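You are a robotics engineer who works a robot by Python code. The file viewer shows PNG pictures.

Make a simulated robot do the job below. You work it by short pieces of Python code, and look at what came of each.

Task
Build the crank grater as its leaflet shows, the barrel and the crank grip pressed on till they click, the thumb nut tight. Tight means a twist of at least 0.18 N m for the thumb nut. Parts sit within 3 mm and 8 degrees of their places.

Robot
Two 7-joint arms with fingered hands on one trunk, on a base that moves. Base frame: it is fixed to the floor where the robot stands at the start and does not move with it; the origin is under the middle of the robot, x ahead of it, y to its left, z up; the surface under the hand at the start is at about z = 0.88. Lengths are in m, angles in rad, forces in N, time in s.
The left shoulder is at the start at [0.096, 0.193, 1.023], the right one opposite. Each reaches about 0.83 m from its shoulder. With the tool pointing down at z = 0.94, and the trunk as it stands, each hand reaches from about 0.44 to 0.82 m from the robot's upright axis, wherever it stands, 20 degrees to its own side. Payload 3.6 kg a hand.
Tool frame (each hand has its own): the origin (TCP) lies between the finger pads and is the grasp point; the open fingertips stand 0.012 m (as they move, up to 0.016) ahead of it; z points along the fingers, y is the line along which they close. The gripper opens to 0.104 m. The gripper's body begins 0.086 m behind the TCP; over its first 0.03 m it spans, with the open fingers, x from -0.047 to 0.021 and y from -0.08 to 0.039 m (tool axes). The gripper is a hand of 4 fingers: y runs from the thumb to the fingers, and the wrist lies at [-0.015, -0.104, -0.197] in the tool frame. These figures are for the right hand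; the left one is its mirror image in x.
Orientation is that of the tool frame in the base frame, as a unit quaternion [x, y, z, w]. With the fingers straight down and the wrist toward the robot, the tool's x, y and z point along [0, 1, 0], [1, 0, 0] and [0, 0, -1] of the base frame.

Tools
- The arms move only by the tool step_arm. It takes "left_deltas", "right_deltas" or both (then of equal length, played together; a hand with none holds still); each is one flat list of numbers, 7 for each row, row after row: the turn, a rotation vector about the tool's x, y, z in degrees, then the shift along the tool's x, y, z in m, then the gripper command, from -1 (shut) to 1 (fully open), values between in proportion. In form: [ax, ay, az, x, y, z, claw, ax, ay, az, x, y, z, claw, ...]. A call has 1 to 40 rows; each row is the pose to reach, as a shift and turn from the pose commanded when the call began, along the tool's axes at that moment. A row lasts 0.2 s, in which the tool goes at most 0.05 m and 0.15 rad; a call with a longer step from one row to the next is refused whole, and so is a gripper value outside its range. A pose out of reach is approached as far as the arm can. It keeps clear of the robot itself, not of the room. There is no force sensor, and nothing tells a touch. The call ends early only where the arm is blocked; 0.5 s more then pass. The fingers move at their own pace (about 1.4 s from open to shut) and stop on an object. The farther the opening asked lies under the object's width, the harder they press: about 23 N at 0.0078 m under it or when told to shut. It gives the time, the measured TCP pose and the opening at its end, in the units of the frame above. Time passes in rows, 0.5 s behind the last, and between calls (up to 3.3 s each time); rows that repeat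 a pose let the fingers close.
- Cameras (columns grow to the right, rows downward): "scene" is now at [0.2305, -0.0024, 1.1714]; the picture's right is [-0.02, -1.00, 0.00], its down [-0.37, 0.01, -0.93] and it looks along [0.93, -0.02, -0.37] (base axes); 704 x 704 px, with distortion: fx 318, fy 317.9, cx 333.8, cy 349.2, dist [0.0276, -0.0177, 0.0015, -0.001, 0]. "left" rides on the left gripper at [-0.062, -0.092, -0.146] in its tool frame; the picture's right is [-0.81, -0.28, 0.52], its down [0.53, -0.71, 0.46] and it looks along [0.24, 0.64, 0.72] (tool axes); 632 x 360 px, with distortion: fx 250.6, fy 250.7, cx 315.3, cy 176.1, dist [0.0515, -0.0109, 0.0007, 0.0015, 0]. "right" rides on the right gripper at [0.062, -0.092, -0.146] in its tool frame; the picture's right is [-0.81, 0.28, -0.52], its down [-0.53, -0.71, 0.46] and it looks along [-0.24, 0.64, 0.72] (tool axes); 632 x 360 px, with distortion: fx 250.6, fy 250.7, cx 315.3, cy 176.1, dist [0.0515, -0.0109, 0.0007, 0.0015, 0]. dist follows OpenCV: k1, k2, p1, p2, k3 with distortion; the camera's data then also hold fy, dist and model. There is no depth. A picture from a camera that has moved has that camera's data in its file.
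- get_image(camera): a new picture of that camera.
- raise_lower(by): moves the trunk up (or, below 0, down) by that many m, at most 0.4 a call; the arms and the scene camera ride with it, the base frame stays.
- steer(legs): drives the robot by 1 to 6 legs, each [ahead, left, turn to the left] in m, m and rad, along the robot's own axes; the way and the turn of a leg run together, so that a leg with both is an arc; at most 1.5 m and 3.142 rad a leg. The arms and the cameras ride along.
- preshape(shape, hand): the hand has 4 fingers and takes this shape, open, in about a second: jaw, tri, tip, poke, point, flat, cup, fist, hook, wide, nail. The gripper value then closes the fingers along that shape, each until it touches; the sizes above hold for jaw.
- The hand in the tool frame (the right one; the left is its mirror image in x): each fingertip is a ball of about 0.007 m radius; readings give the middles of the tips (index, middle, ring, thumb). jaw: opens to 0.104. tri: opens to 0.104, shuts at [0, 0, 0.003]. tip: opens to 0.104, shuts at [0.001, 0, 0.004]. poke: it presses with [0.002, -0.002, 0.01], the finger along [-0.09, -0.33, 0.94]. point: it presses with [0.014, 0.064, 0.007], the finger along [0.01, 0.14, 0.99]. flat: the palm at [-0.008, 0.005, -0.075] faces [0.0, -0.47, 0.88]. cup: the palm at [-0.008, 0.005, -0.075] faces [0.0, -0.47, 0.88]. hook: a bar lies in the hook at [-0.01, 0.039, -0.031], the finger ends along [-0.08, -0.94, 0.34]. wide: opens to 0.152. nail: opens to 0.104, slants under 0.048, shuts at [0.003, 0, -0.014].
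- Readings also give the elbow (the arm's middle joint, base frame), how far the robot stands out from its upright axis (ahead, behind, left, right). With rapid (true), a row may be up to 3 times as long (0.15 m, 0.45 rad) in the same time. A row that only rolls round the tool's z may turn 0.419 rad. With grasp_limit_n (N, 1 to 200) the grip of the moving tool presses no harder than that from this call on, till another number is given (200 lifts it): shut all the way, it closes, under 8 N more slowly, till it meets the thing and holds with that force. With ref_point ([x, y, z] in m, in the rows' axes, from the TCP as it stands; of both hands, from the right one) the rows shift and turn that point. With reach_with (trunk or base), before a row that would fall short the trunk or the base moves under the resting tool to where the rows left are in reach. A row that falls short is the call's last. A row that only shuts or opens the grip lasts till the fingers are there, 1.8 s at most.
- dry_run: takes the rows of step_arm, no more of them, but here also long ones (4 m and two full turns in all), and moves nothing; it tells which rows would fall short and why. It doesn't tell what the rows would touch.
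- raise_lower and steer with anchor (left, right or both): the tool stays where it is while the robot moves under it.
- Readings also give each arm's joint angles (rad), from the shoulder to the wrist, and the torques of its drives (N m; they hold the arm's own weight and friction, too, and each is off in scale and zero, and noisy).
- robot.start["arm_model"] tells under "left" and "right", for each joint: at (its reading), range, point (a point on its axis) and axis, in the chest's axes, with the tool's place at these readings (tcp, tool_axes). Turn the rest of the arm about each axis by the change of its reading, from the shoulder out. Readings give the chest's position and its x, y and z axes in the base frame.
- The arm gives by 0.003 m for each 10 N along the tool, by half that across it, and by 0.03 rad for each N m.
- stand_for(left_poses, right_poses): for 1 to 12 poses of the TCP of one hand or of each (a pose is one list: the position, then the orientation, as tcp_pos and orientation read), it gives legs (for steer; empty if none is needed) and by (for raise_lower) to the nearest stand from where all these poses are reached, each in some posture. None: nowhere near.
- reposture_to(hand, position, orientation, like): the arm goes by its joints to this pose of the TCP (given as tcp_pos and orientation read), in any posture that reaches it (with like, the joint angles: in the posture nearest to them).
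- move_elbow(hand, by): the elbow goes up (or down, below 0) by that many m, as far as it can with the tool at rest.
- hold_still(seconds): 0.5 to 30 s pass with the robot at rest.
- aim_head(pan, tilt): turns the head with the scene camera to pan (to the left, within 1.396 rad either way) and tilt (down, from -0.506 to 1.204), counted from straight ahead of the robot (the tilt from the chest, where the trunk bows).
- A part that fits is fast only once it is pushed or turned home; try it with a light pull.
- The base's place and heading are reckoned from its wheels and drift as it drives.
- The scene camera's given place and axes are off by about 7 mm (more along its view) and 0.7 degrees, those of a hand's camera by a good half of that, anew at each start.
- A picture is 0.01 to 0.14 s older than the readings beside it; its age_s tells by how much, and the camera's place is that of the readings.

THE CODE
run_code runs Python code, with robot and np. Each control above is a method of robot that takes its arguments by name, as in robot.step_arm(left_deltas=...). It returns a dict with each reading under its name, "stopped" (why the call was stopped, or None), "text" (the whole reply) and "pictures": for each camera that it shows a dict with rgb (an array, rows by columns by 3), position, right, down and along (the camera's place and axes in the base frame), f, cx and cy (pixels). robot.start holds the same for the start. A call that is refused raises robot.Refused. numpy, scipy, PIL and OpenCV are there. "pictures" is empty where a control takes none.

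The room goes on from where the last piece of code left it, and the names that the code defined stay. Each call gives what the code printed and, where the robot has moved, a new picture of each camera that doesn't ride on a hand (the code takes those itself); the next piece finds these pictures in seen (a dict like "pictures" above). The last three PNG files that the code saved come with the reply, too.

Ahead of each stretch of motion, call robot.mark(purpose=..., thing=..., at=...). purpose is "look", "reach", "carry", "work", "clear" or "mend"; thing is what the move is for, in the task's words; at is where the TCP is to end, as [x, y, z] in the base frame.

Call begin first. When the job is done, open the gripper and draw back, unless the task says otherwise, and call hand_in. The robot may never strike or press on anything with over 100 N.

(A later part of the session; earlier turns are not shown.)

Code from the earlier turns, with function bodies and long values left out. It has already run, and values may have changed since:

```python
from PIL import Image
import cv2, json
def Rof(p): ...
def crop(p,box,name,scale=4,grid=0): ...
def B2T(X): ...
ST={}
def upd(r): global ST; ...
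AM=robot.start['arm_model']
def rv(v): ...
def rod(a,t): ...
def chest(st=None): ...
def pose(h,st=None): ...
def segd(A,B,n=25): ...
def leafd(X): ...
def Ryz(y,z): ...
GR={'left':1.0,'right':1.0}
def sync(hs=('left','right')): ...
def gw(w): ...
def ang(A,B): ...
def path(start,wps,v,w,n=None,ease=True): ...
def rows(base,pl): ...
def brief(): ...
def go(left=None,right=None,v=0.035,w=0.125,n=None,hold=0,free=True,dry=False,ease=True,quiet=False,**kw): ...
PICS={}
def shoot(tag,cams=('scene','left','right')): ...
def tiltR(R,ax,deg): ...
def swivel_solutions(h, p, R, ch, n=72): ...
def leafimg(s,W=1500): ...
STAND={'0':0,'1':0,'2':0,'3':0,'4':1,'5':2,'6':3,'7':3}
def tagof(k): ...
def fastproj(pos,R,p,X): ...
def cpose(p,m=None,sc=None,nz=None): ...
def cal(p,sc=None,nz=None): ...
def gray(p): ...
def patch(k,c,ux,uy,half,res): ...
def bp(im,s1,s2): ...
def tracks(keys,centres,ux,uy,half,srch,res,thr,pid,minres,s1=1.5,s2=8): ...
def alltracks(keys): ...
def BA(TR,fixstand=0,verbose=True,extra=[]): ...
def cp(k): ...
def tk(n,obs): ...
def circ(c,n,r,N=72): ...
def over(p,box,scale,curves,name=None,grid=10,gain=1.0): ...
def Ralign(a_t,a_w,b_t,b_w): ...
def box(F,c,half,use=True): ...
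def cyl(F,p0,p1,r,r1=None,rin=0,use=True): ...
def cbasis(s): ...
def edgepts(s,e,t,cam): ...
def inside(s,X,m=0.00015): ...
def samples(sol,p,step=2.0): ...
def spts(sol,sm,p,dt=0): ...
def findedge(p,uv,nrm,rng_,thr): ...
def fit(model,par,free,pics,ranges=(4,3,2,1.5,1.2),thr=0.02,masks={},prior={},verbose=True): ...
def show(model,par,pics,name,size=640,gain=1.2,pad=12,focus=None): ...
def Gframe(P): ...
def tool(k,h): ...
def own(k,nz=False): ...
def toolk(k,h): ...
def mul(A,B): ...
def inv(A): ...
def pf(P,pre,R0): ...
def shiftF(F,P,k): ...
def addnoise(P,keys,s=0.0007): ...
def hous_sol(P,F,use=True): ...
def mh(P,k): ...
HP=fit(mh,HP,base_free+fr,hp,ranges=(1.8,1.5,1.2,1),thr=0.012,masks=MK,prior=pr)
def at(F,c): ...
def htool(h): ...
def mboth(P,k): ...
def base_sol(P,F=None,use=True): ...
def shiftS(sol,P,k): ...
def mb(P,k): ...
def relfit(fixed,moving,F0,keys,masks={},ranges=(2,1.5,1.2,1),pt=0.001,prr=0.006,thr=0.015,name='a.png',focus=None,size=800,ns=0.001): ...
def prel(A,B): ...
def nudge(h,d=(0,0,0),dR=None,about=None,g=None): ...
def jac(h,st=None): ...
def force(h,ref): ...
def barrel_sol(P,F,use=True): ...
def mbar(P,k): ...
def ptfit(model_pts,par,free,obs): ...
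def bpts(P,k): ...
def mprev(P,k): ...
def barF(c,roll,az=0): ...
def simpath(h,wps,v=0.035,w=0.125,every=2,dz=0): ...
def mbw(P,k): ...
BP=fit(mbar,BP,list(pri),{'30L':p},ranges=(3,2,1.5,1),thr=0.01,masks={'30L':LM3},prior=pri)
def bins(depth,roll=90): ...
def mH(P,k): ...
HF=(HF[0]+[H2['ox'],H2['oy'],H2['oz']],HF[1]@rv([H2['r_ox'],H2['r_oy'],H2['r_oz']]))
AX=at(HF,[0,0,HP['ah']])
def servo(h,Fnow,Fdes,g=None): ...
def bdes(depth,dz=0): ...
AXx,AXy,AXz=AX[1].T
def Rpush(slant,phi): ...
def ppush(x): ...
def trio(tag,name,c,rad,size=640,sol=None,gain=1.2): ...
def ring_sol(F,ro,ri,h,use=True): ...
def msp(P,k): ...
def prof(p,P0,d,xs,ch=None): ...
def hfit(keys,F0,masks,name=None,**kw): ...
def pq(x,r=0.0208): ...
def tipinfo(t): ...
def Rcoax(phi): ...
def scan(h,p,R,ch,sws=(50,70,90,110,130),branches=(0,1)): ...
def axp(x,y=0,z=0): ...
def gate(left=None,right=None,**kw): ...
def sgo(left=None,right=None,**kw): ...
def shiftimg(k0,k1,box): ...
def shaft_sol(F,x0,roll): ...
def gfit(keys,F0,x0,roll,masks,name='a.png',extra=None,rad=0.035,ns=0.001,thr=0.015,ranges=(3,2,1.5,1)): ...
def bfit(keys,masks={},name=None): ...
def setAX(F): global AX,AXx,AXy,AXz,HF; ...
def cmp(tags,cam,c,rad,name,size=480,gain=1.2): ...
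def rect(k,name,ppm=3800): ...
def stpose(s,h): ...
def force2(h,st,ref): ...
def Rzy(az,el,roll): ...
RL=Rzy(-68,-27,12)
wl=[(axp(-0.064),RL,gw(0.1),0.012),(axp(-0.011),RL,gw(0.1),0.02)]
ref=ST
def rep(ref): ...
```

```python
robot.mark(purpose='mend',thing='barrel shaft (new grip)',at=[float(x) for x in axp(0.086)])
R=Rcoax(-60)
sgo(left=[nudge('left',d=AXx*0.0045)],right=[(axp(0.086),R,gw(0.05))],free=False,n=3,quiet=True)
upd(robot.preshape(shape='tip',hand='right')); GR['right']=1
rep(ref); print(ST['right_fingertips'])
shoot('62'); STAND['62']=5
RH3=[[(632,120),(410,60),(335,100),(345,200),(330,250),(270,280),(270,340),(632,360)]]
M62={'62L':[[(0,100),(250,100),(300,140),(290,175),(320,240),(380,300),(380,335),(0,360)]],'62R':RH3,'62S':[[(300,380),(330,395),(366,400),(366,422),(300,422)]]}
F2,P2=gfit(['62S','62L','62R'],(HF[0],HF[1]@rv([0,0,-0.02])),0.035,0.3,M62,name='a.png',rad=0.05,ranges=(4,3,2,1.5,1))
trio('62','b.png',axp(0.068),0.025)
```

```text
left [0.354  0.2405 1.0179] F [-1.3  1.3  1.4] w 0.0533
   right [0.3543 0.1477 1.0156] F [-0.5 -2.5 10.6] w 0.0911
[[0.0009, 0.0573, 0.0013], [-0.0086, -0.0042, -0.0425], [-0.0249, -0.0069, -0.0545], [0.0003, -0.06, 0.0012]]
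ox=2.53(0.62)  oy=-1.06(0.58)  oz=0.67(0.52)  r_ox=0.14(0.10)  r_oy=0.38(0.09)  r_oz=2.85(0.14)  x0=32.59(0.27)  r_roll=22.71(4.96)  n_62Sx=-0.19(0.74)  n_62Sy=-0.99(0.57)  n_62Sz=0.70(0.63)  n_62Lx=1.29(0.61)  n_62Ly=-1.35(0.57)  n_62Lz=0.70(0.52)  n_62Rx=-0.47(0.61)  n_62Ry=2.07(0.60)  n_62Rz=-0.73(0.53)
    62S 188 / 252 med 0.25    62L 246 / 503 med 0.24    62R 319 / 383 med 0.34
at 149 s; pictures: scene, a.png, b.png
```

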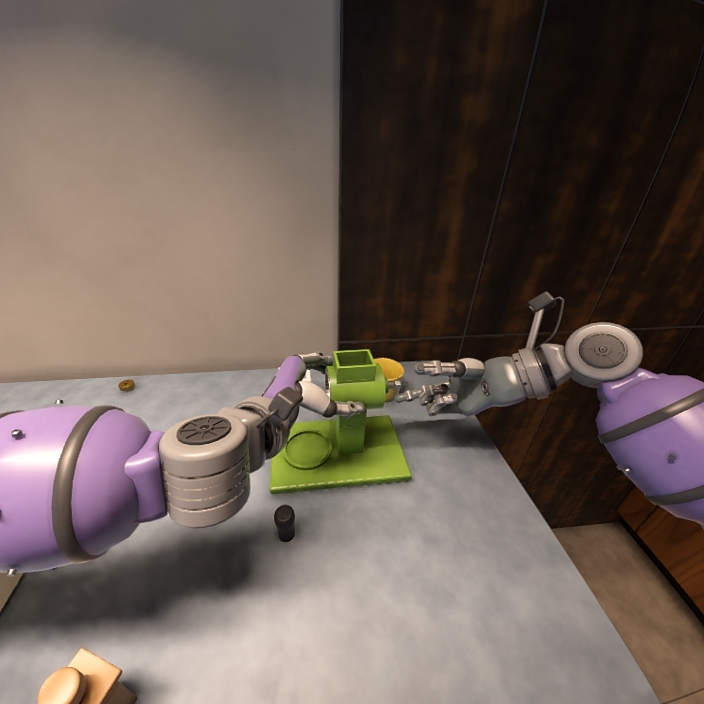

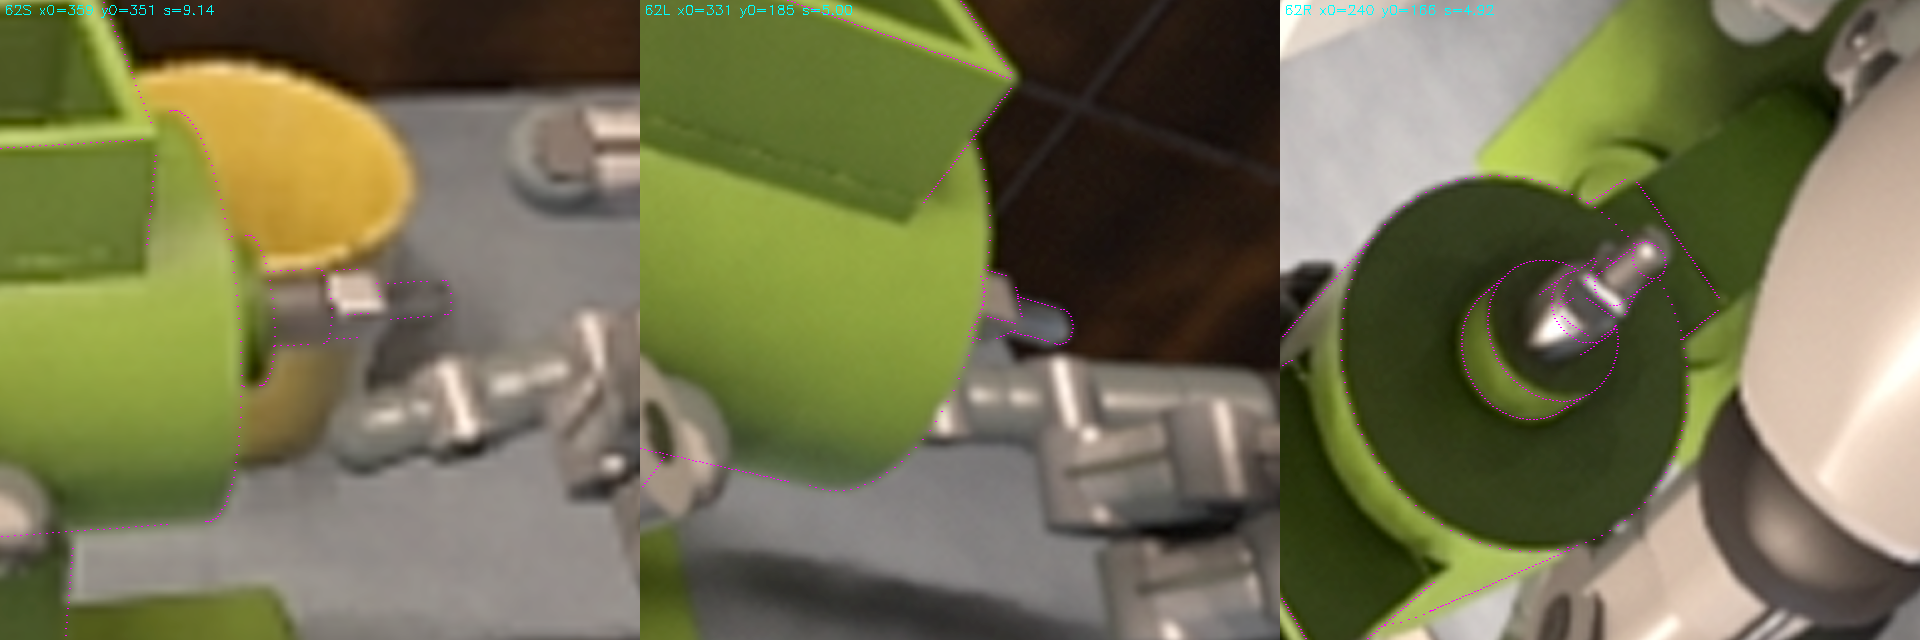

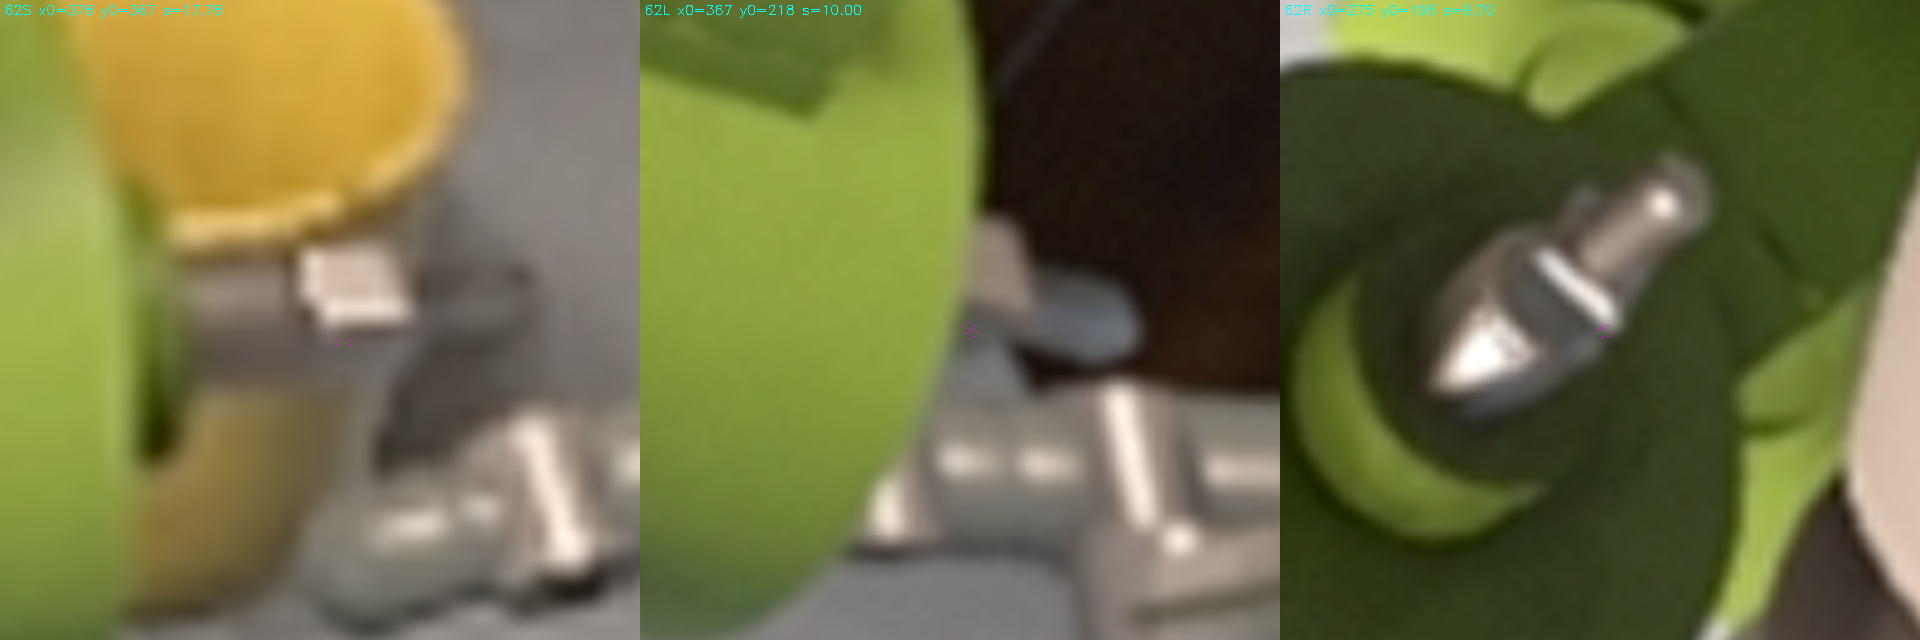

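```python
def rimfit(k,F0,mask,x0=0.034,name=None):
    P=dict(ox=0,oy=0,oz=0,r_ox=0,r_oy=0,r_oz=0,x0=x0)
    FF=lambda P:(F0[0]+[P['ox'],P['oy'],P['oz']],F0[1]@rv([P['r_ox'],P['r_oy'],P['r_oz']]))
    m=lambda P,k_:hous_sol(HP,FF(P))+shaft_sol(FF(P),P['x0'],0.4)+[cyl(FF(P),[P['x0']-BP['dL'],0,HP['ah']],[P['x0']-BP['dL']+0.01,0,HP['ah']],BP['dr'],rin=BP['dr']-0.0015,use=False)]
    ps={k:own(k)}
    P=fit(m,P,list(P),ps,ranges=(4,3,2,1.5,1),masks={k:mask},prior=dict(ox=.003,oy=.003,oz=.002,r_ox=.01,r_oy=.01,r_oz=.03,x0=.004),thr=0.015)
    return FF(P),P
FS={}
for t in['58','59','60','61','62']:
    FS[t],_=rimfit(t+'L',F2,M62['62L'])
ims=[]
for t in['58','59','60','61','62']:
    F=FS[t]; p=own(t+'L')
    # unwrap near-top rim region: rows = angle, cols = x
    th=np.radians(np.linspace(100,165,260)); xs=np.linspace(-0.046,-0.026,320)
    X=F[0]+np.stack(np.broadcast_arrays(xs[None,:],0.0258*np.cos(th)[:,None],HP['ah']+0.0258*np.sin(th)[:,None]),-1)@F[1].T
    uv=fastproj(p['position'],Rof(p),p,X.reshape(-1,3))[0].reshape(260,320,2).astype(np.float32)
    im=cv2.remap(p['rgb'],uv[...,0],uv[...,1],cv2.INTER_CUBIC)
    for x in np.arange(-0.045,-0.026,0.005): cv2.line(im,(int((x+0.046)/0.02*319),0),(int((x+0.046)/0.02*319),12),(0,255,255),1)
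    cv2.putText(im,t,(4,30),0,.6,(0,255,255),1); ims.append(im)
Image.fromarray(np.hstack(ims)).save('a.png')
cmp(['60','61','62'],'S',axp(0.064),0.03,'b.png',640)
```

```text
ox=-2.97(0.34)  oy=-0.75(0.30)  oz=0.99(0.13)  r_ox=-2.03(0.13)  r_oy=-0.14(0.17)  r_oz=-2.21(0.26)  x0=30.76(0.42)
    58L 225 / 438 med 0.19
ox=1.11(0.35)  oy=0.11(0.27)  oz=1.80(0.12)  r_ox=0.54(0.12)  r_oy=1.19(0.14)  r_oz=0.31(0.27)  x0=33.62(0.42)
    59L 241 / 452 med 0.18
ox=-2.18(0.37)  oy=-1.57(0.30)  oz=0.99(0.13)  r_ox=-1.85(0.13)  r_oy=0.73(0.16)  r_oz=-1.32(0.32)  x0=32.58(0.46)
    60L 226 / 434 med 0.21
ox=-0.20(0.34)  oy=0.21(0.26)  oz=2.36(0.12)  r_ox=0.43(0.12)  r_oy=0.86(0.13)  r_oz=0.29(0.24)  x0=34.19(0.44)
    61L 251 / 472 med 0.21
ox=1.02(0.37)  oy=-0.81(0.29)  oz=0.82(0.13)  r_ox=0.06(0.12)  r_oy=0.34(0.14)  r_oz=0.64(0.26)  x0=32.76(0.45)
    62L 243 / 437 med 0.17
at 149 s; pictures: a.png, b.png
```

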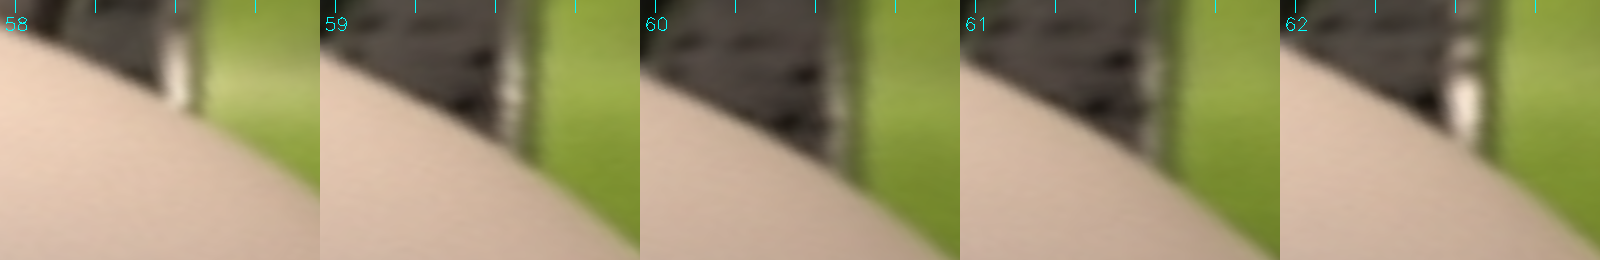

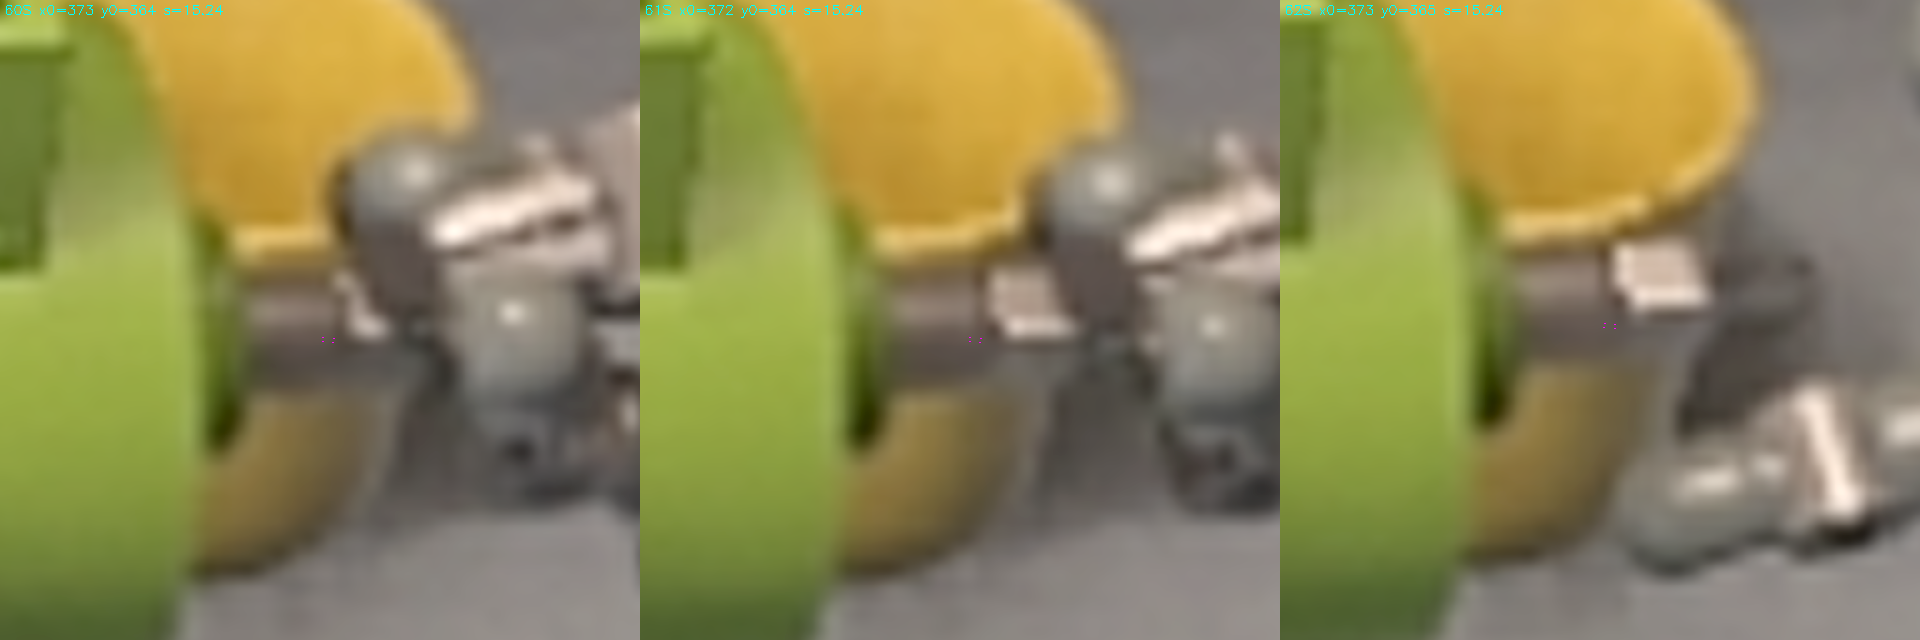

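```python
def nshift(P,k): return np.array([P['n_'+k+a] for a in 'xyz'])
setAX(F2)
R=Rcoax(-73); des=(axp(0.0695)+nshift(P2,'62R')-R[:,0]*0.0005,R)
robot.mark(purpose='reach',thing='barrel shaft',at=[float(x) for x in des[0]])
w_=servo('right',toolk('62R','right'),des,g=gw(0.022))
sgo(right=[w_],free=False,n=5,hold=1,quiet=True); print(ST['right_fingertips'])
shoot('63'); STAND['63']=5
def tipsol(k,h):
    F=toolk(k,h) if PICS[k]['cam']==h else stpose(PICS[k]['st'],h); out=[]
    for t in PICS[k]['st'][h+'_fingertips']:
        c=F[0]+F[1]@np.array(t); d=own(k)['position']-c; d/=np.linalg.norm(d); Rr=Ryz(np.cross(d,[.3,.5,.8]),d); out.append(cyl((c,Rr),[0,0,0],[0,0,0.0001],0.007,use=[1]))
    return out
show(lambda P,k:tipsol(k,'right')+shaft_sol(F2,0.0335,0.3),{},{k:own(k) for k in['63S','63L','63R']},'a.png',focus=(axp(0.068),0.03))
```

```text
AX [0.3578 0.2314 1.0163] dir [ 0.26 -0.27]
[[0.0013, 0.0132, 0.002], [-0.0089, -0.0042, -0.0492], [-0.0248, -0.0068, -0.0566], [0.0002, -0.0154, 0.0018]]
at 152 s; pictures: scene, a.png
```

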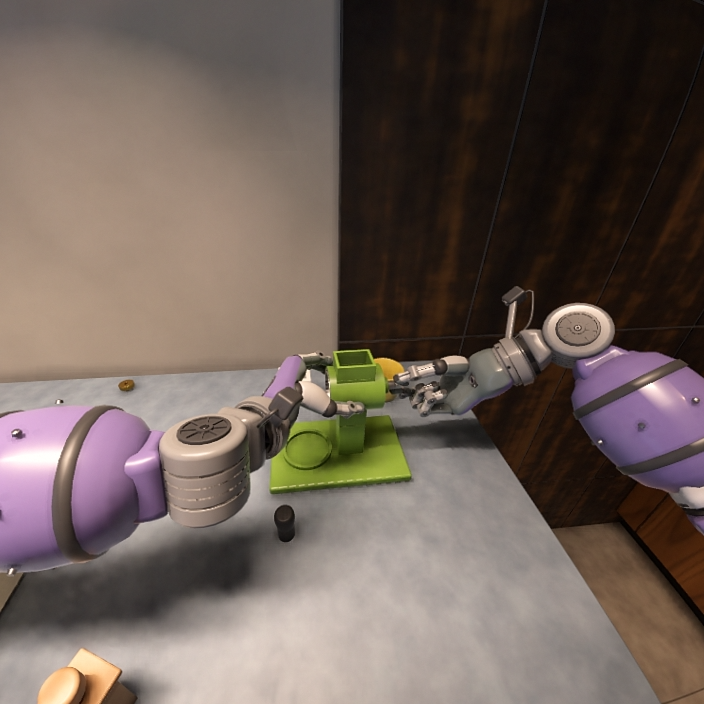

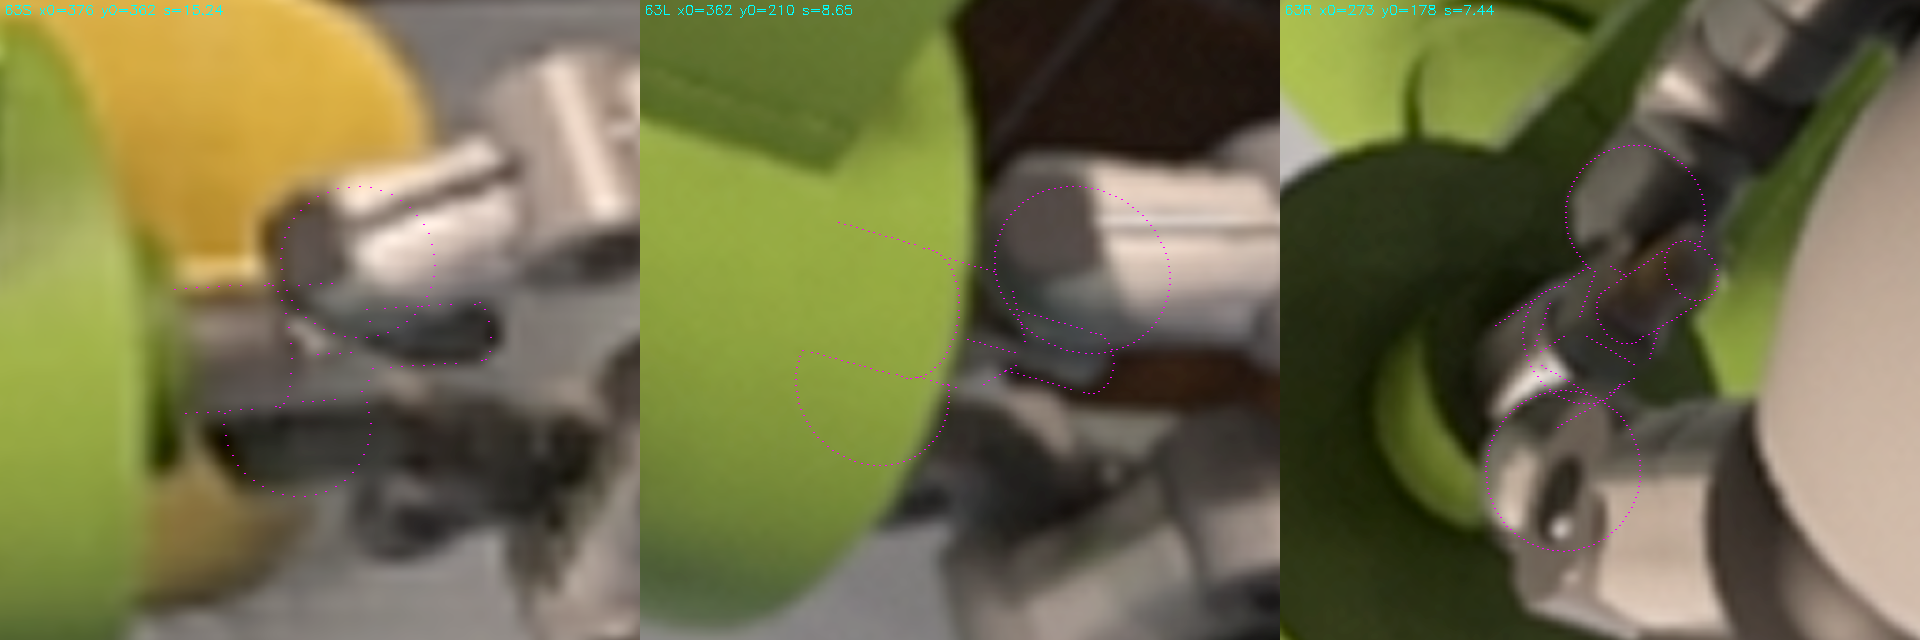

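```python
robot.mark(purpose='work',thing='barrel (draw it home till it clicks)',at=[float(x) for x in axp(0.075)])
go(right=[nudge('right',d=AXx*0.0015,g=gw(0.016))],free=False,n=1,quiet=True,grasp_limit_n=10)
go(right=[nudge('right',g=-1)],free=False,hold=1,quiet=True,grasp_limit_n=10); print(ST['right_fingertips'],ST['right_grip_width'])
shoot('64'); STAND['64']=5
show(lambda P,k:tipsol(k,'right'),{},{k:own(k) for k in['64S','64L','64R']},'a.png',focus=(axp(0.068),0.03))
```

```text
[[0.0012, 0.0085, 0.0044], [-0.0085, -0.0028, -0.0547], [-0.0253, -0.0072, -0.0618], [0.0, -0.0088, 0.0027]] 0.0035
at 154 s; pictures: scene, a.png
```

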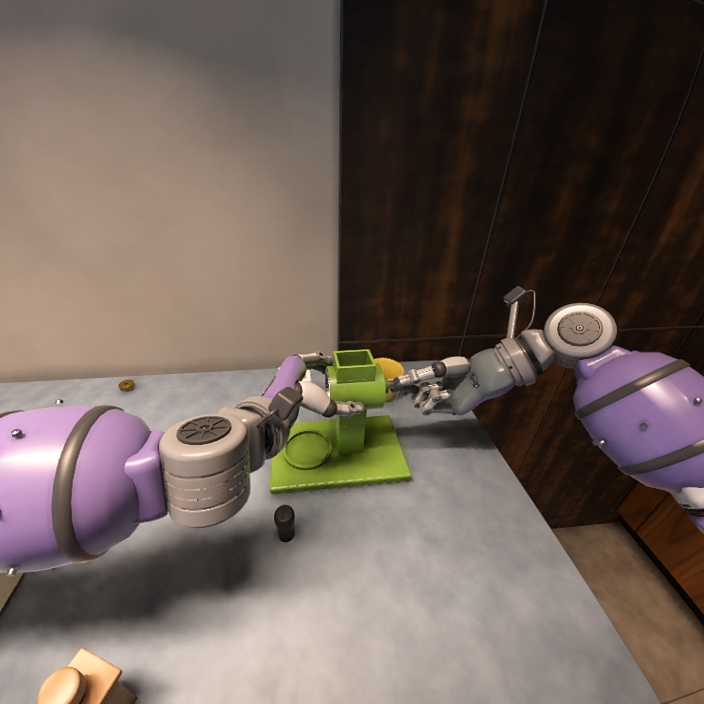

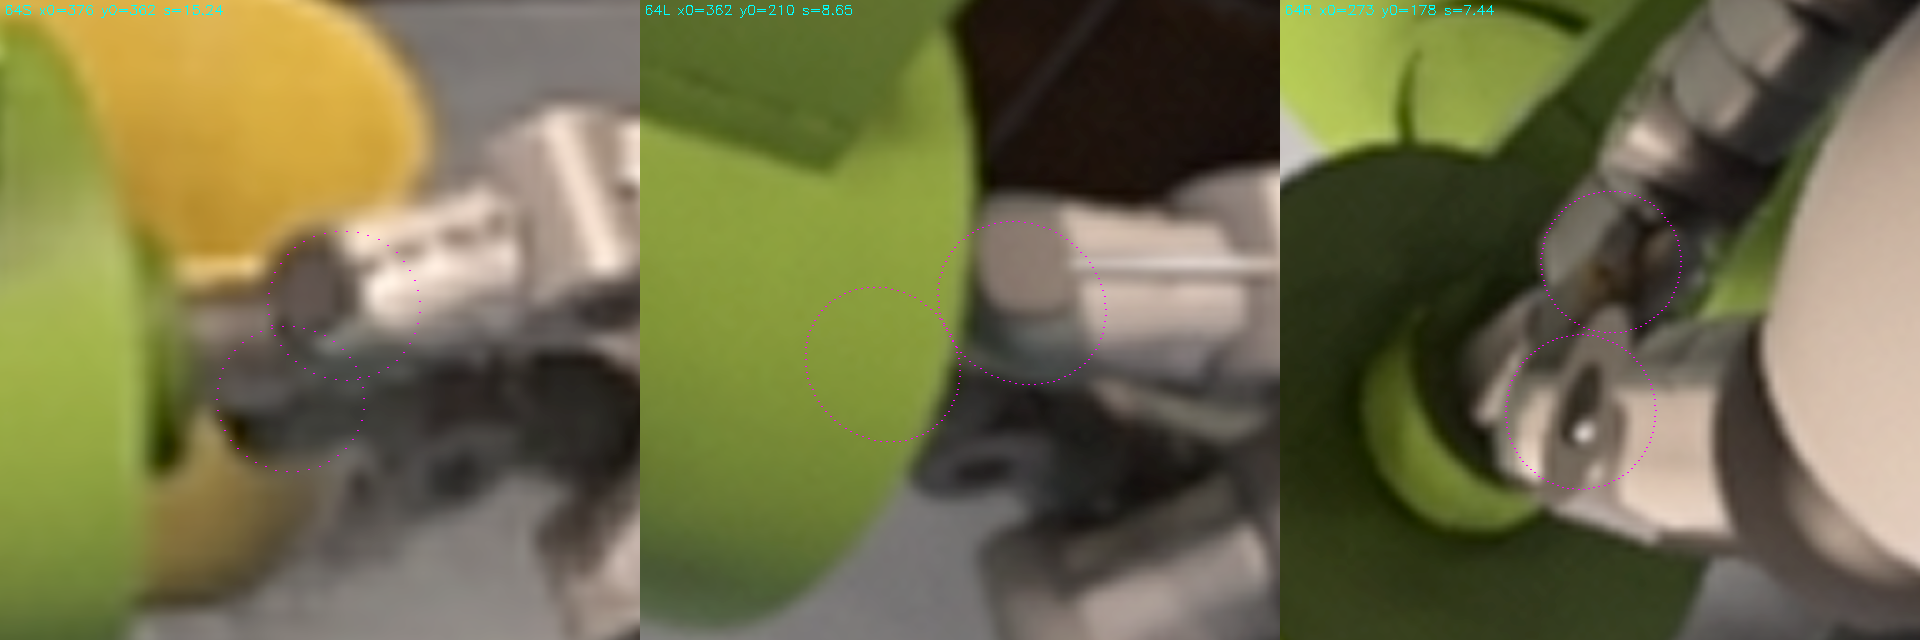

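```python
go(right=[nudge('right',g=-1)],free=False,hold=1,quiet=True,grasp_limit_n=20); print(ST['right_fingertips'],ST['right_grip_width'])
ref=ST; p0=pose('right')[0]; tags=[]
if ST['right_fingertips'][0][1]-ST['right_fingertips'][3][1]>0.013:
  for t,(dr,dl) in zip(['65','66','67'],[(0.005,0.002),(0.004,0.002),(0.004,0.002)]):
    go(left=[nudge('left',d=-AXx*dl)],right=[nudge('right',d=AXx*dr)],free=False,n=2,quiet=True); shoot(t); STAND[t]=5; print(t,ST['right_fingertips'][0],ST['right_fingertips'][3]); rep(ref); tags.append(t)
    if (pose('right')[0]-p0)@AXx>0.0055: print('moved'); break
  cmp(tags,'S',axp(0.05),0.05,'a.png',640); cmp(tags,'R',axp(0.065),0.03,'b.png',640); cmp(tags,'L',axp(-0.033,0,0.02),0.025,'c.png',640)
```

```text
[[0.0008, 0.0077, 0.0049], [-0.0093, -0.0021, -0.0571], [-0.0249, -0.0057, -0.0657], [-0.0009, -0.0074, 0.0025]] 0.0025
65 [0.001, 0.009, 0.0039] [-0.0009, -0.0074, 0.0025]
   left [0.3541 0.2407 1.0178] F [-0.5  4.4 -0.8] w 0.0532
   right [0.3569 0.1596 1.0144] F [-0.6 -5.1  0.5] w 0.0022
66 [0.0019, 0.0092, 0.0051] [-0.0009, -0.0074, 0.0025]
   left [0.3534 0.2428 1.0185] F [-1.6  8.4 -1. ] w 0.0527
   right [0.3559 0.1569 1.0155] F [ -0.3 -10.    1.5] w 0.002
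67 [0.0017, 0.0021, 0.0028] [-0.0039, 0.002, -0.0006]
   left [0.3536 0.2432 1.0178] F [ 1.3  4.1 -0.2] w 0.0526
   right [0.3573 0.1484 1.0134] F [ 1.6 -1.8  4.1] w 0.0006
moved
at 157 s; pictures: scene, a.png, b.png, c.png
```

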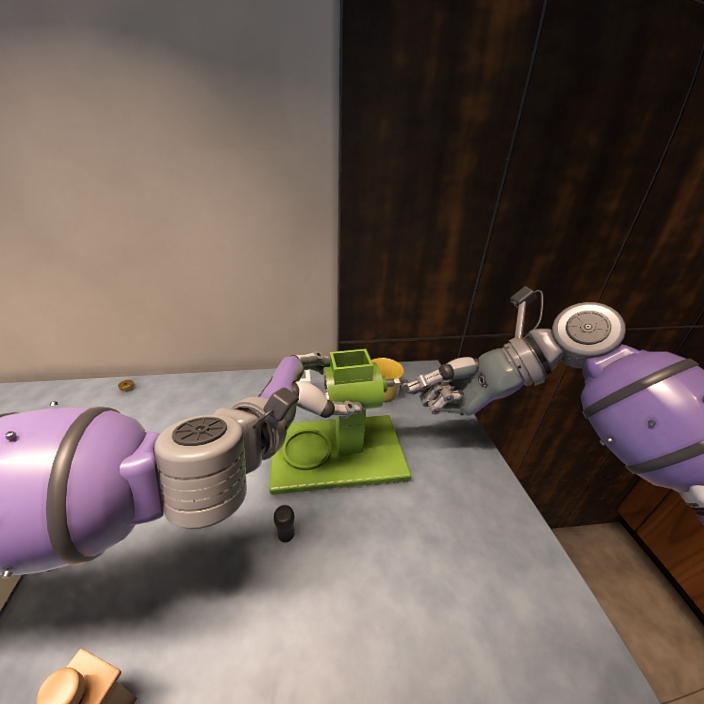

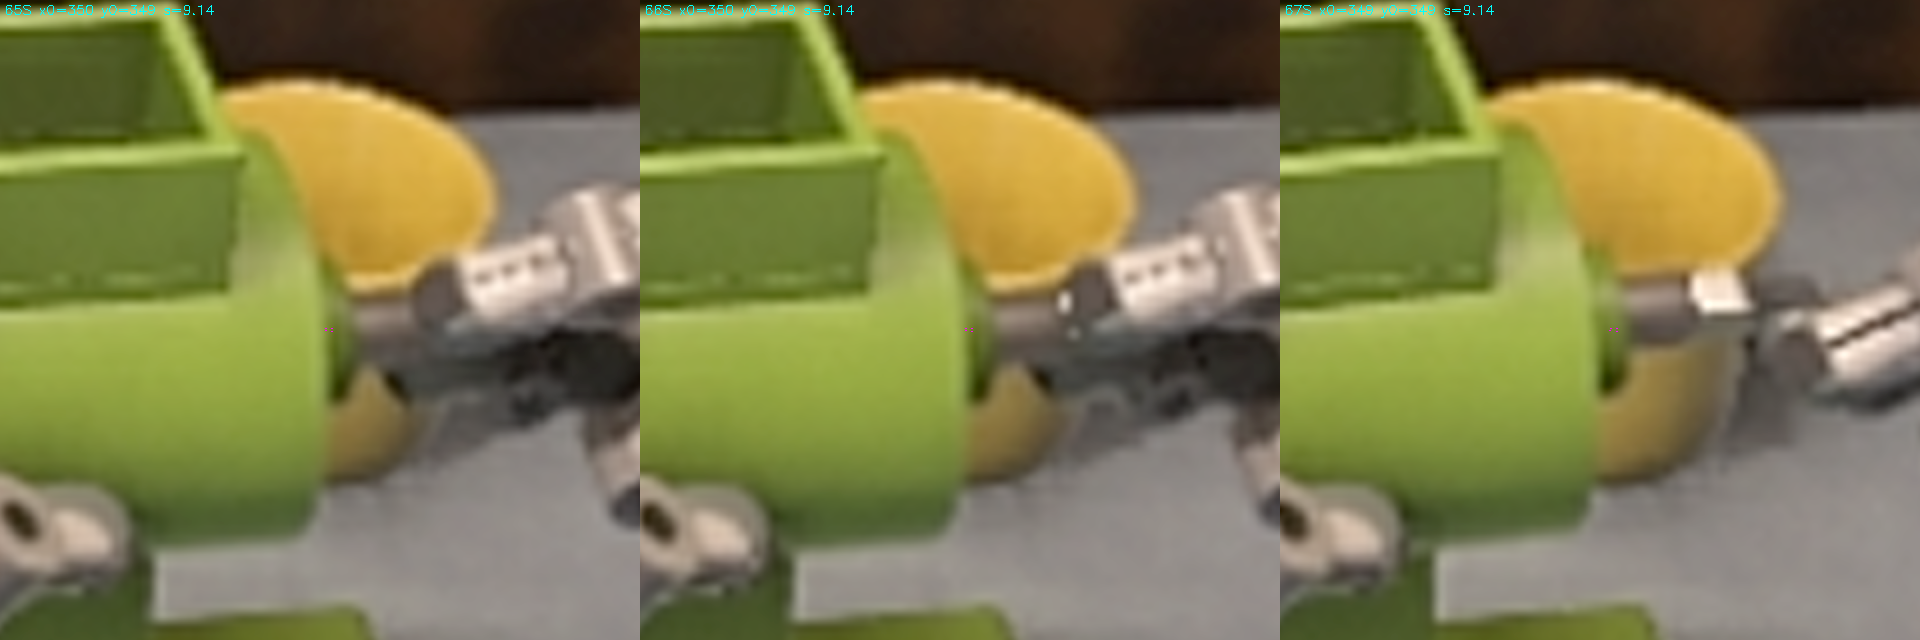

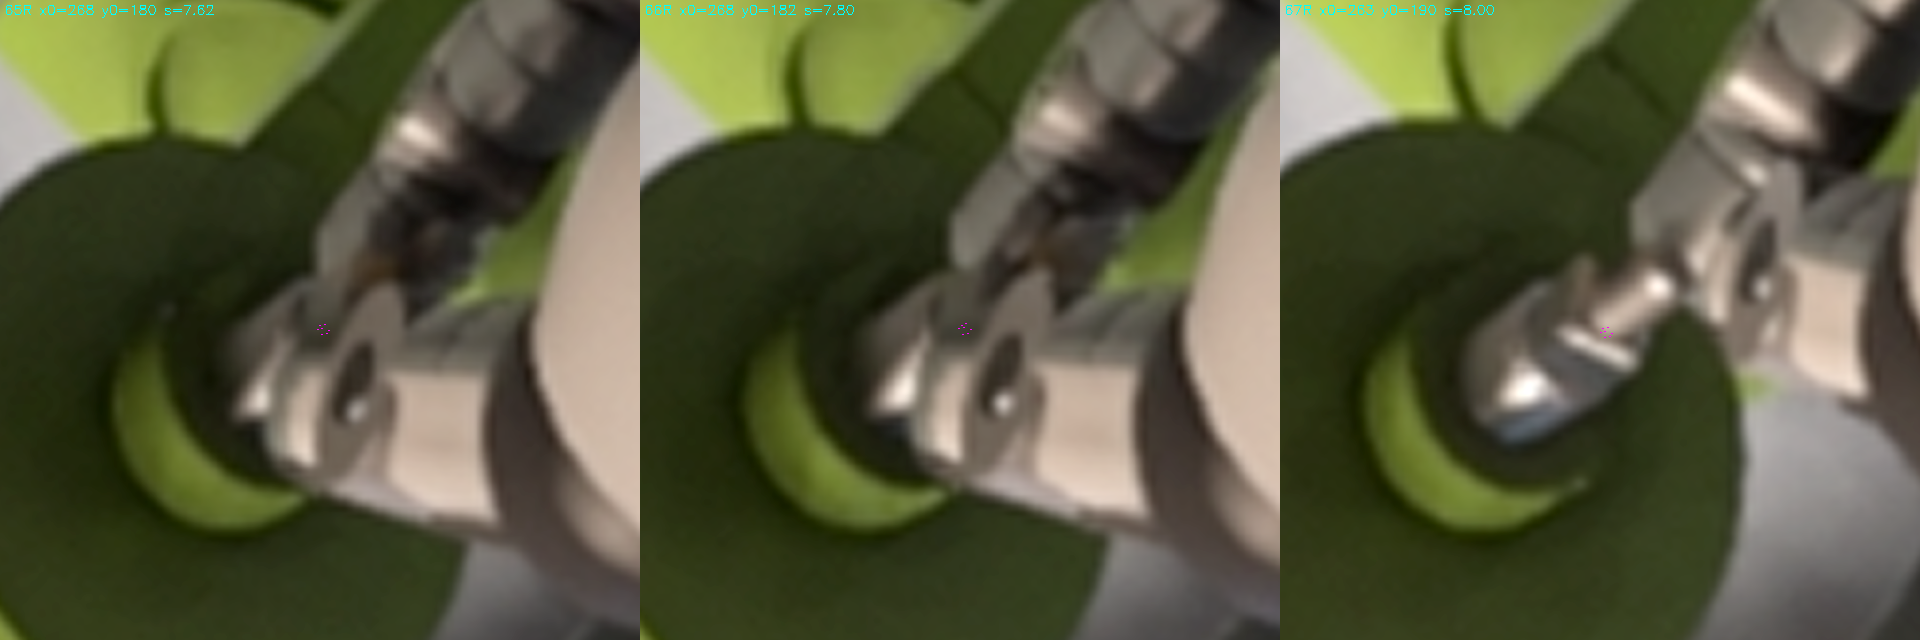

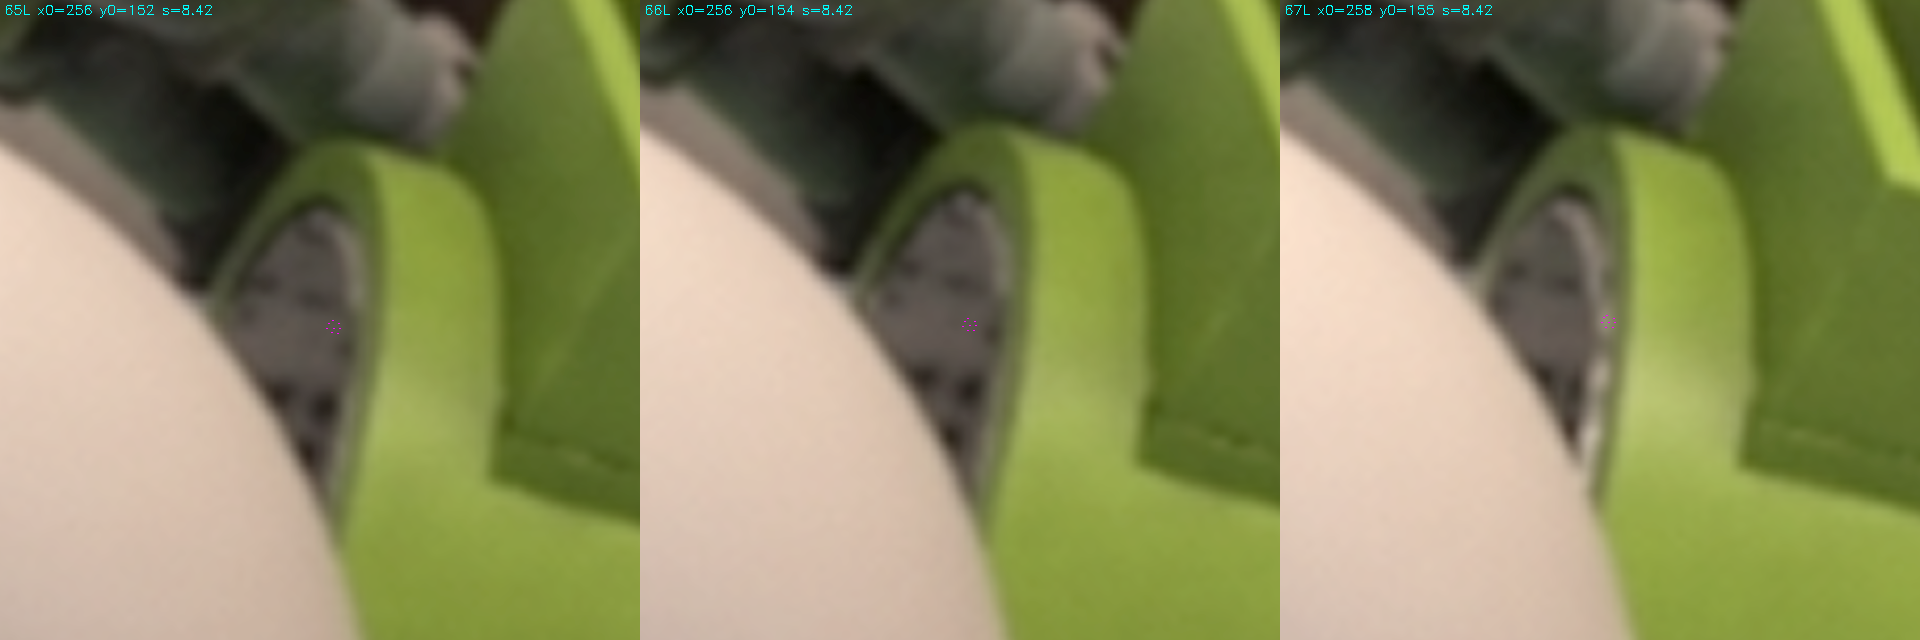

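```python
res=[]
for az,el in[(-90,0),(-90,-12),(-80,0),(-80,-10),(-76,-5),(-85,-15)]:
    for roll in(-30,-15,0,15,30,45,60):
        R=Rzy(az,el,roll)
        o={}
        for x in(-0.012,-0.06):
            for sw,br,q,ok,pts in scan('left',axp(x),R,chest(),sws=(30,50,70,90,105,120),branches=(0,1)):
                if ok: o.setdefault((sw,br),[]).append((float(leafd(segd(pts[3],pts[5])).min()),np.round(q[4:],2).tolist(),round(float(pts[3][2]),2)))
        o=[(k,round(min(v[0][0],v[1][0]),3),v[0][1],v[0][2]) for k,v in o.items() if len(v)==2]
        o.sort(key=lambda t:-t[1]); print(az,el,roll,o[:3])
print(AM['left']['range'])
crop(PICS['52S'],(225,345,335,435),'a.png',9,10); crop(PICS['52L'],(180,95,360,275),'b.png',5,20)
```

```text
-90 0 -30 [((30, 0), 0.089, [-2.15, 0.94, -1.46], 0.92), ((30, 1), 0.089, [0.99, -0.94, 1.68], 0.92), ((120, 0), 0.085, [2.28, 0.35, 1.42], 1.21)]
-90 0 -15 [((30, 0), 0.092, [-2.14, 0.73, -1.73], 0.91), ((30, 1), 0.092, [1.0, -0.73, 1.41], 0.91), ((120, 0), 0.079, [2.16, 0.55, 1.27], 1.2)]
-90 0 0 [((30, 0), 0.093, [-1.99, 0.53, -2.12], 0.9), ((30, 1), 0.093, [1.15, -0.53, 1.02], 0.9), ((120, 0), 0.07, [2.01, 0.72, 1.15], 1.18)]
-90 0 15 [((30, 0), 0.092, [-1.56, 0.4, -2.77], 0.9), ((30, 1), 0.092, [1.58, -0.4, 0.37], 0.9), ((50, 1), 0.064, [2.04, -0.12, 0.11], 0.94)]
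-90 0 30 [((30, 0), 0.091, [-0.96, 0.42, 2.71], 0.9), ((30, 1), 0.091, [2.18, -0.42, -0.44], 0.9), ((50, 0), 0.06, [-0.1, 0.28, 2.03], 0.94)]
-90 0 45 [((30, 0), 0.089, [-0.61, 0.59, 2.15], 0.9), ((30, 1), 0.089, [2.53, -0.59, -0.99], 0.9), ((50, 0), 0.058, [0.02, 0.52, 1.7], 0.94)]
-90 0 60 [((30, 0), 0.09, [-0.47, 0.81, 1.81], 0.91), ((30, 1), 0.09, [2.68, -0.81, -1.33], 0.91), ((50, 0), 0.058, [0.02, 0.76, 1.5], 0.94)]
-90 -12 -30 [((120, 1), 0.104, [-0.05, -0.25, -2.53], 1.24), ((105, 0), 0.09, [-2.56, 0.31, -0.19], 1.19), ((105, 1), 0.09, [0.59, -0.31, 2.95], 1.19)]
-90 -12 -15 [((120, 0), 0.095, [2.58, 0.39, 0.84], 1.22), ((120, 1), 0.095, [-0.56, -0.39, -2.31], 1.22), ((30, 0), 0.091, [-2.29, 0.97, -1.67], 0.92)]
-90 -12 0 [((30, 0), 0.092, [-2.2, 0.76, -1.99], 0.91), ((30, 1), 0.092, [0.94, -0.76, 1.15], 0.91), ((120, 0), 0.084, [2.26, 0.54, 0.88], 1.21)]
-90 -12 15 [((30, 0), 0.089, [-1.97, 0.59, -2.45], 0.91), ((30, 1), 0.089, [1.18, -0.59, 0.69], 0.91), ((120, 0), 0.071, [1.98, 0.67, 0.87], 1.19)]
-90 -12 30 [((30, 1), 0.085, [1.6, -0.51, 0.06], 0.9), ((120, 0), 0.059, [1.73, 0.79, 0.86], 1.17), ((120, 1), 0.059, [-1.41, -0.79, -2.29], 1.17)]
-90 -12 45 [((30, 0), 0.081, [-1.1, 0.58, 2.57], 0.91), ((30, 1), 0.081, [2.04, -0.58, -0.57], 0.91), ((50, 0), 0.052, [-0.52, 0.39, 2.18], 0.95)]
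-90 -12 60 [((30, 0), 0.079, [-0.84, 0.75, 2.12], 0.91), ((30, 1), 0.079, [2.3, -0.75, -1.03], 0.91), ((50, 0), 0.049, [-0.33, 0.61, 1.79], 0.95)]
-80 0 -30 [((120, 0), 0.104, [2.72, 0.58, 1.07], 1.22), ((120, 1), 0.104, [-0.42, -0.58, -2.07], 1.22), ((30, 0), 0.102, [-2.48, 0.93, -1.17], 0.91)]
-80 0 -15 [((30, 0), 0.107, [-2.56, 0.71, -1.36], 0.9), ((30, 1), 0.107, [0.58, -0.71, 1.78], 0.9), ((120, 0), 0.097, [2.53, 0.76, 0.98], 1.2)]
-80 0 0 [((30, 0), 0.109, [-2.56, 0.47, -1.61], 0.89), ((30, 1), 0.109, [0.58, -0.47, 1.53], 0.89), ((120, 0), 0.087, [2.33, 0.91, 0.88], 1.18)]
-80 0 15 [((30, 0), 0.108, [-2.31, 0.24, -2.09], 0.89), ((30, 1), 0.108, [0.83, -0.24, 1.05], 0.89), ((50, 1), 0.079, [-0.48, -0.17, 2.57], 0.93)]
-80 0 30 [((30, 0), 0.104, [-1.08, 0.17, 2.74], 0.89), ((30, 1), 0.104, [2.07, -0.17, -0.41], 0.89), ((50, 0), 0.073, [1.07, 0.17, 0.79], 0.93)]
-80 0 45 [((30, 0), 0.099, [-0.46, 0.37, 1.92], 0.89), ((30, 1), 0.099, [2.68, -0.37, -1.22], 0.89), ((50, 0), 0.068, [0.47, 0.37, 1.16], 0.93)]
-80 0 60 [((30, 0), 0.095, [-0.36, 0.6, 1.62], 0.9), ((30, 1), 0.095, [2.78, -0.6, -1.52], 0.9), ((50, 0), 0.063, [0.25, 0.59, 1.17], 0.93)]
-80 -10 -30 [((120, 1), 0.12, [-0.0, -0.52, -2.47], 1.24), ((105, 1), 0.104, [0.26, -0.55, -2.92], 1.18), ((30, 0), 0.095, [-2.53, 1.16, -1.18], 0.92)]
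-80 -10 -15 [((120, 0), 0.111, [2.82, 0.66, 0.69], 1.22), ((120, 1), 0.111, [-0.32, -0.66, -2.45], 1.22), ((30, 0), 0.103, [-2.6, 0.94, -1.39], 0.91)]
-80 -10 0 [((30, 0), 0.107, [-2.6, 0.71, -1.64], 0.9), ((30, 1), 0.107, [0.54, -0.71, 1.51], 0.9), ((120, 0), 0.099, [2.55, 0.78, 0.65], 1.2)]
-80 -10 15 [((30, 0), 0.105, [-2.47, 0.48, -2.0], 0.9), ((30, 1), 0.105, [0.68, -0.48, 1.14], 0.9), ((120, 0), 0.086, [2.29, 0.88, 0.6], 1.19)]
-80 -10 30 [((30, 0), 0.1, [-1.99, 0.31, -2.69], 0.89), ((30, 1), 0.1, [1.16, -0.31, 0.45], 0.89), ((50, 1), 0.073, [0.16, -0.1, 1.66], 0.94)]
-80 -10 45 [((30, 0), 0.094, [-1.2, 0.33, 2.6], 0.9), ((30, 1), 0.094, [1.95, -0.33, -0.54], 0.9), ((50, 0), 0.065, [-0.02, 0.15, 1.62], 0.94)]
-80 -10 60 [((30, 0), 0.088, [-0.8, 0.51, 2.02], 0.9), ((30, 1), 0.088, [2.34, -0.51, -1.13], 0.9), ((50, 0), 0.057, [-0.08, 0.4, 1.47], 0.94)]
-76 -5 -30 [((120, 1), 0.119, [-0.14, -0.65, -2.29], 1.23), ((105, 1), 0.103, [0.05, -0.64, -2.68], 1.17), ((30, 0), 0.102, [-2.62, 1.06, -1.07], 0.91)]
-76 -5 -15 [((30, 0), 0.11, [-2.73, 0.85, -1.24], 0.9), ((30, 1), 0.11, [0.41, -0.85, 1.9], 0.9), ((120, 0), 0.11, [2.76, 0.81, 0.79], 1.21)]
-76 -5 0 [((30, 0), 0.114, [-2.79, 0.61, -1.45], 0.89), ((30, 1), 0.114, [0.36, -0.61, 1.69], 0.89), ((120, 0), 0.099, [2.53, 0.94, 0.7], 1.19)]
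-76 -5 15 [((30, 0), 0.113, [-2.73, 0.36, -1.73], 0.89), ((30, 1), 0.113, [0.41, -0.36, 1.41], 0.89), ((120, 0), 0.087, [2.31, 1.04, 0.61], 1.17)]
-76 -5 30 [((30, 0), 0.108, [-2.14, 0.15, -2.54], 0.89), ((30, 1), 0.108, [1.0, -0.15, 0.6], 0.89), ((50, 0), 0.079, [2.1, 0.17, -0.3], 0.93)]
-76 -5 45 [((30, 0), 0.102, [-0.77, 0.23, 2.17], 0.89), ((30, 1), 0.102, [2.37, -0.23, -0.97], 0.89), ((50, 0), 0.071, [0.75, 0.22, 0.84], 0.93)]
-76 -5 60 [((30, 0), 0.095, [-0.52, 0.45, 1.71], 0.89), ((30, 1), 0.095, [2.63, -0.45, -1.43], 0.89), ((50, 0), 0.064, [0.28, 0.42, 1.09], 0.93)]
-85 -15 -30 [((120, 1), 0.119, [0.21, -0.39, -2.73], 1.25), ((105, 0), 0.103, [-2.6, 0.47, -0.1], 1.19), ((90, 0), 0.09, [-2.42, 0.61, -0.46], 1.13)]
-85 -15 -15 [((120, 1), 0.11, [-0.25, -0.5, -2.57], 1.23), ((30, 0), 0.095, [-2.46, 1.04, -1.53], 0.92), ((30, 1), 0.095, [0.68, -1.04, 1.61], 0.92)]
-85 -15 0 [((30, 0), 0.098, [-2.42, 0.82, -1.81], 0.91), ((30, 1), 0.098, [0.72, -0.82, 1.33], 0.91), ((120, 0), 0.097, [2.54, 0.61, 0.62], 1.22)]
-85 -15 15 [((30, 1), 0.097, [0.89, -0.61, 0.94], 0.9), ((30, 0), 0.096, [-2.25, 0.61, -2.21], 0.9), ((120, 0), 0.083, [2.23, 0.7, 0.63], 1.2)]
-85 -15 30 [((30, 0), 0.092, [-1.87, 0.47, -2.8], 0.9), ((30, 1), 0.092, [1.28, -0.47, 0.34], 0.9), ((120, 0), 0.069, [1.94, 0.79, 0.64], 1.18)]
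-85 -15 45 [((30, 0), 0.086, [-1.34, 0.49, 2.76], 0.9), ((30, 1), 0.085, [1.8, -0.49, -0.38], 0.9), ((50, 0), 0.057, [-0.76, 0.24, 2.38], 0.95)]
-85 -15 60 [((30, 0), 0.08, [-0.98, 0.63, 2.22], 0.91), ((30, 1), 0.08, [2.16, -0.63, -0.92], 0.91), ((50, 0), 0.051, [-0.42, 0.46, 1.84], 0.95)]
[[-1.15192, 2.96706], [-0.40143, 2.56563], [-2.56563, 2.56563], [0.03491, 2.51327], [-2.86234, 2.86234], [-2.00713, 2.00713], [-3.00197, 3.00197]]
at 157 s; pictures: a.png, b.png
```

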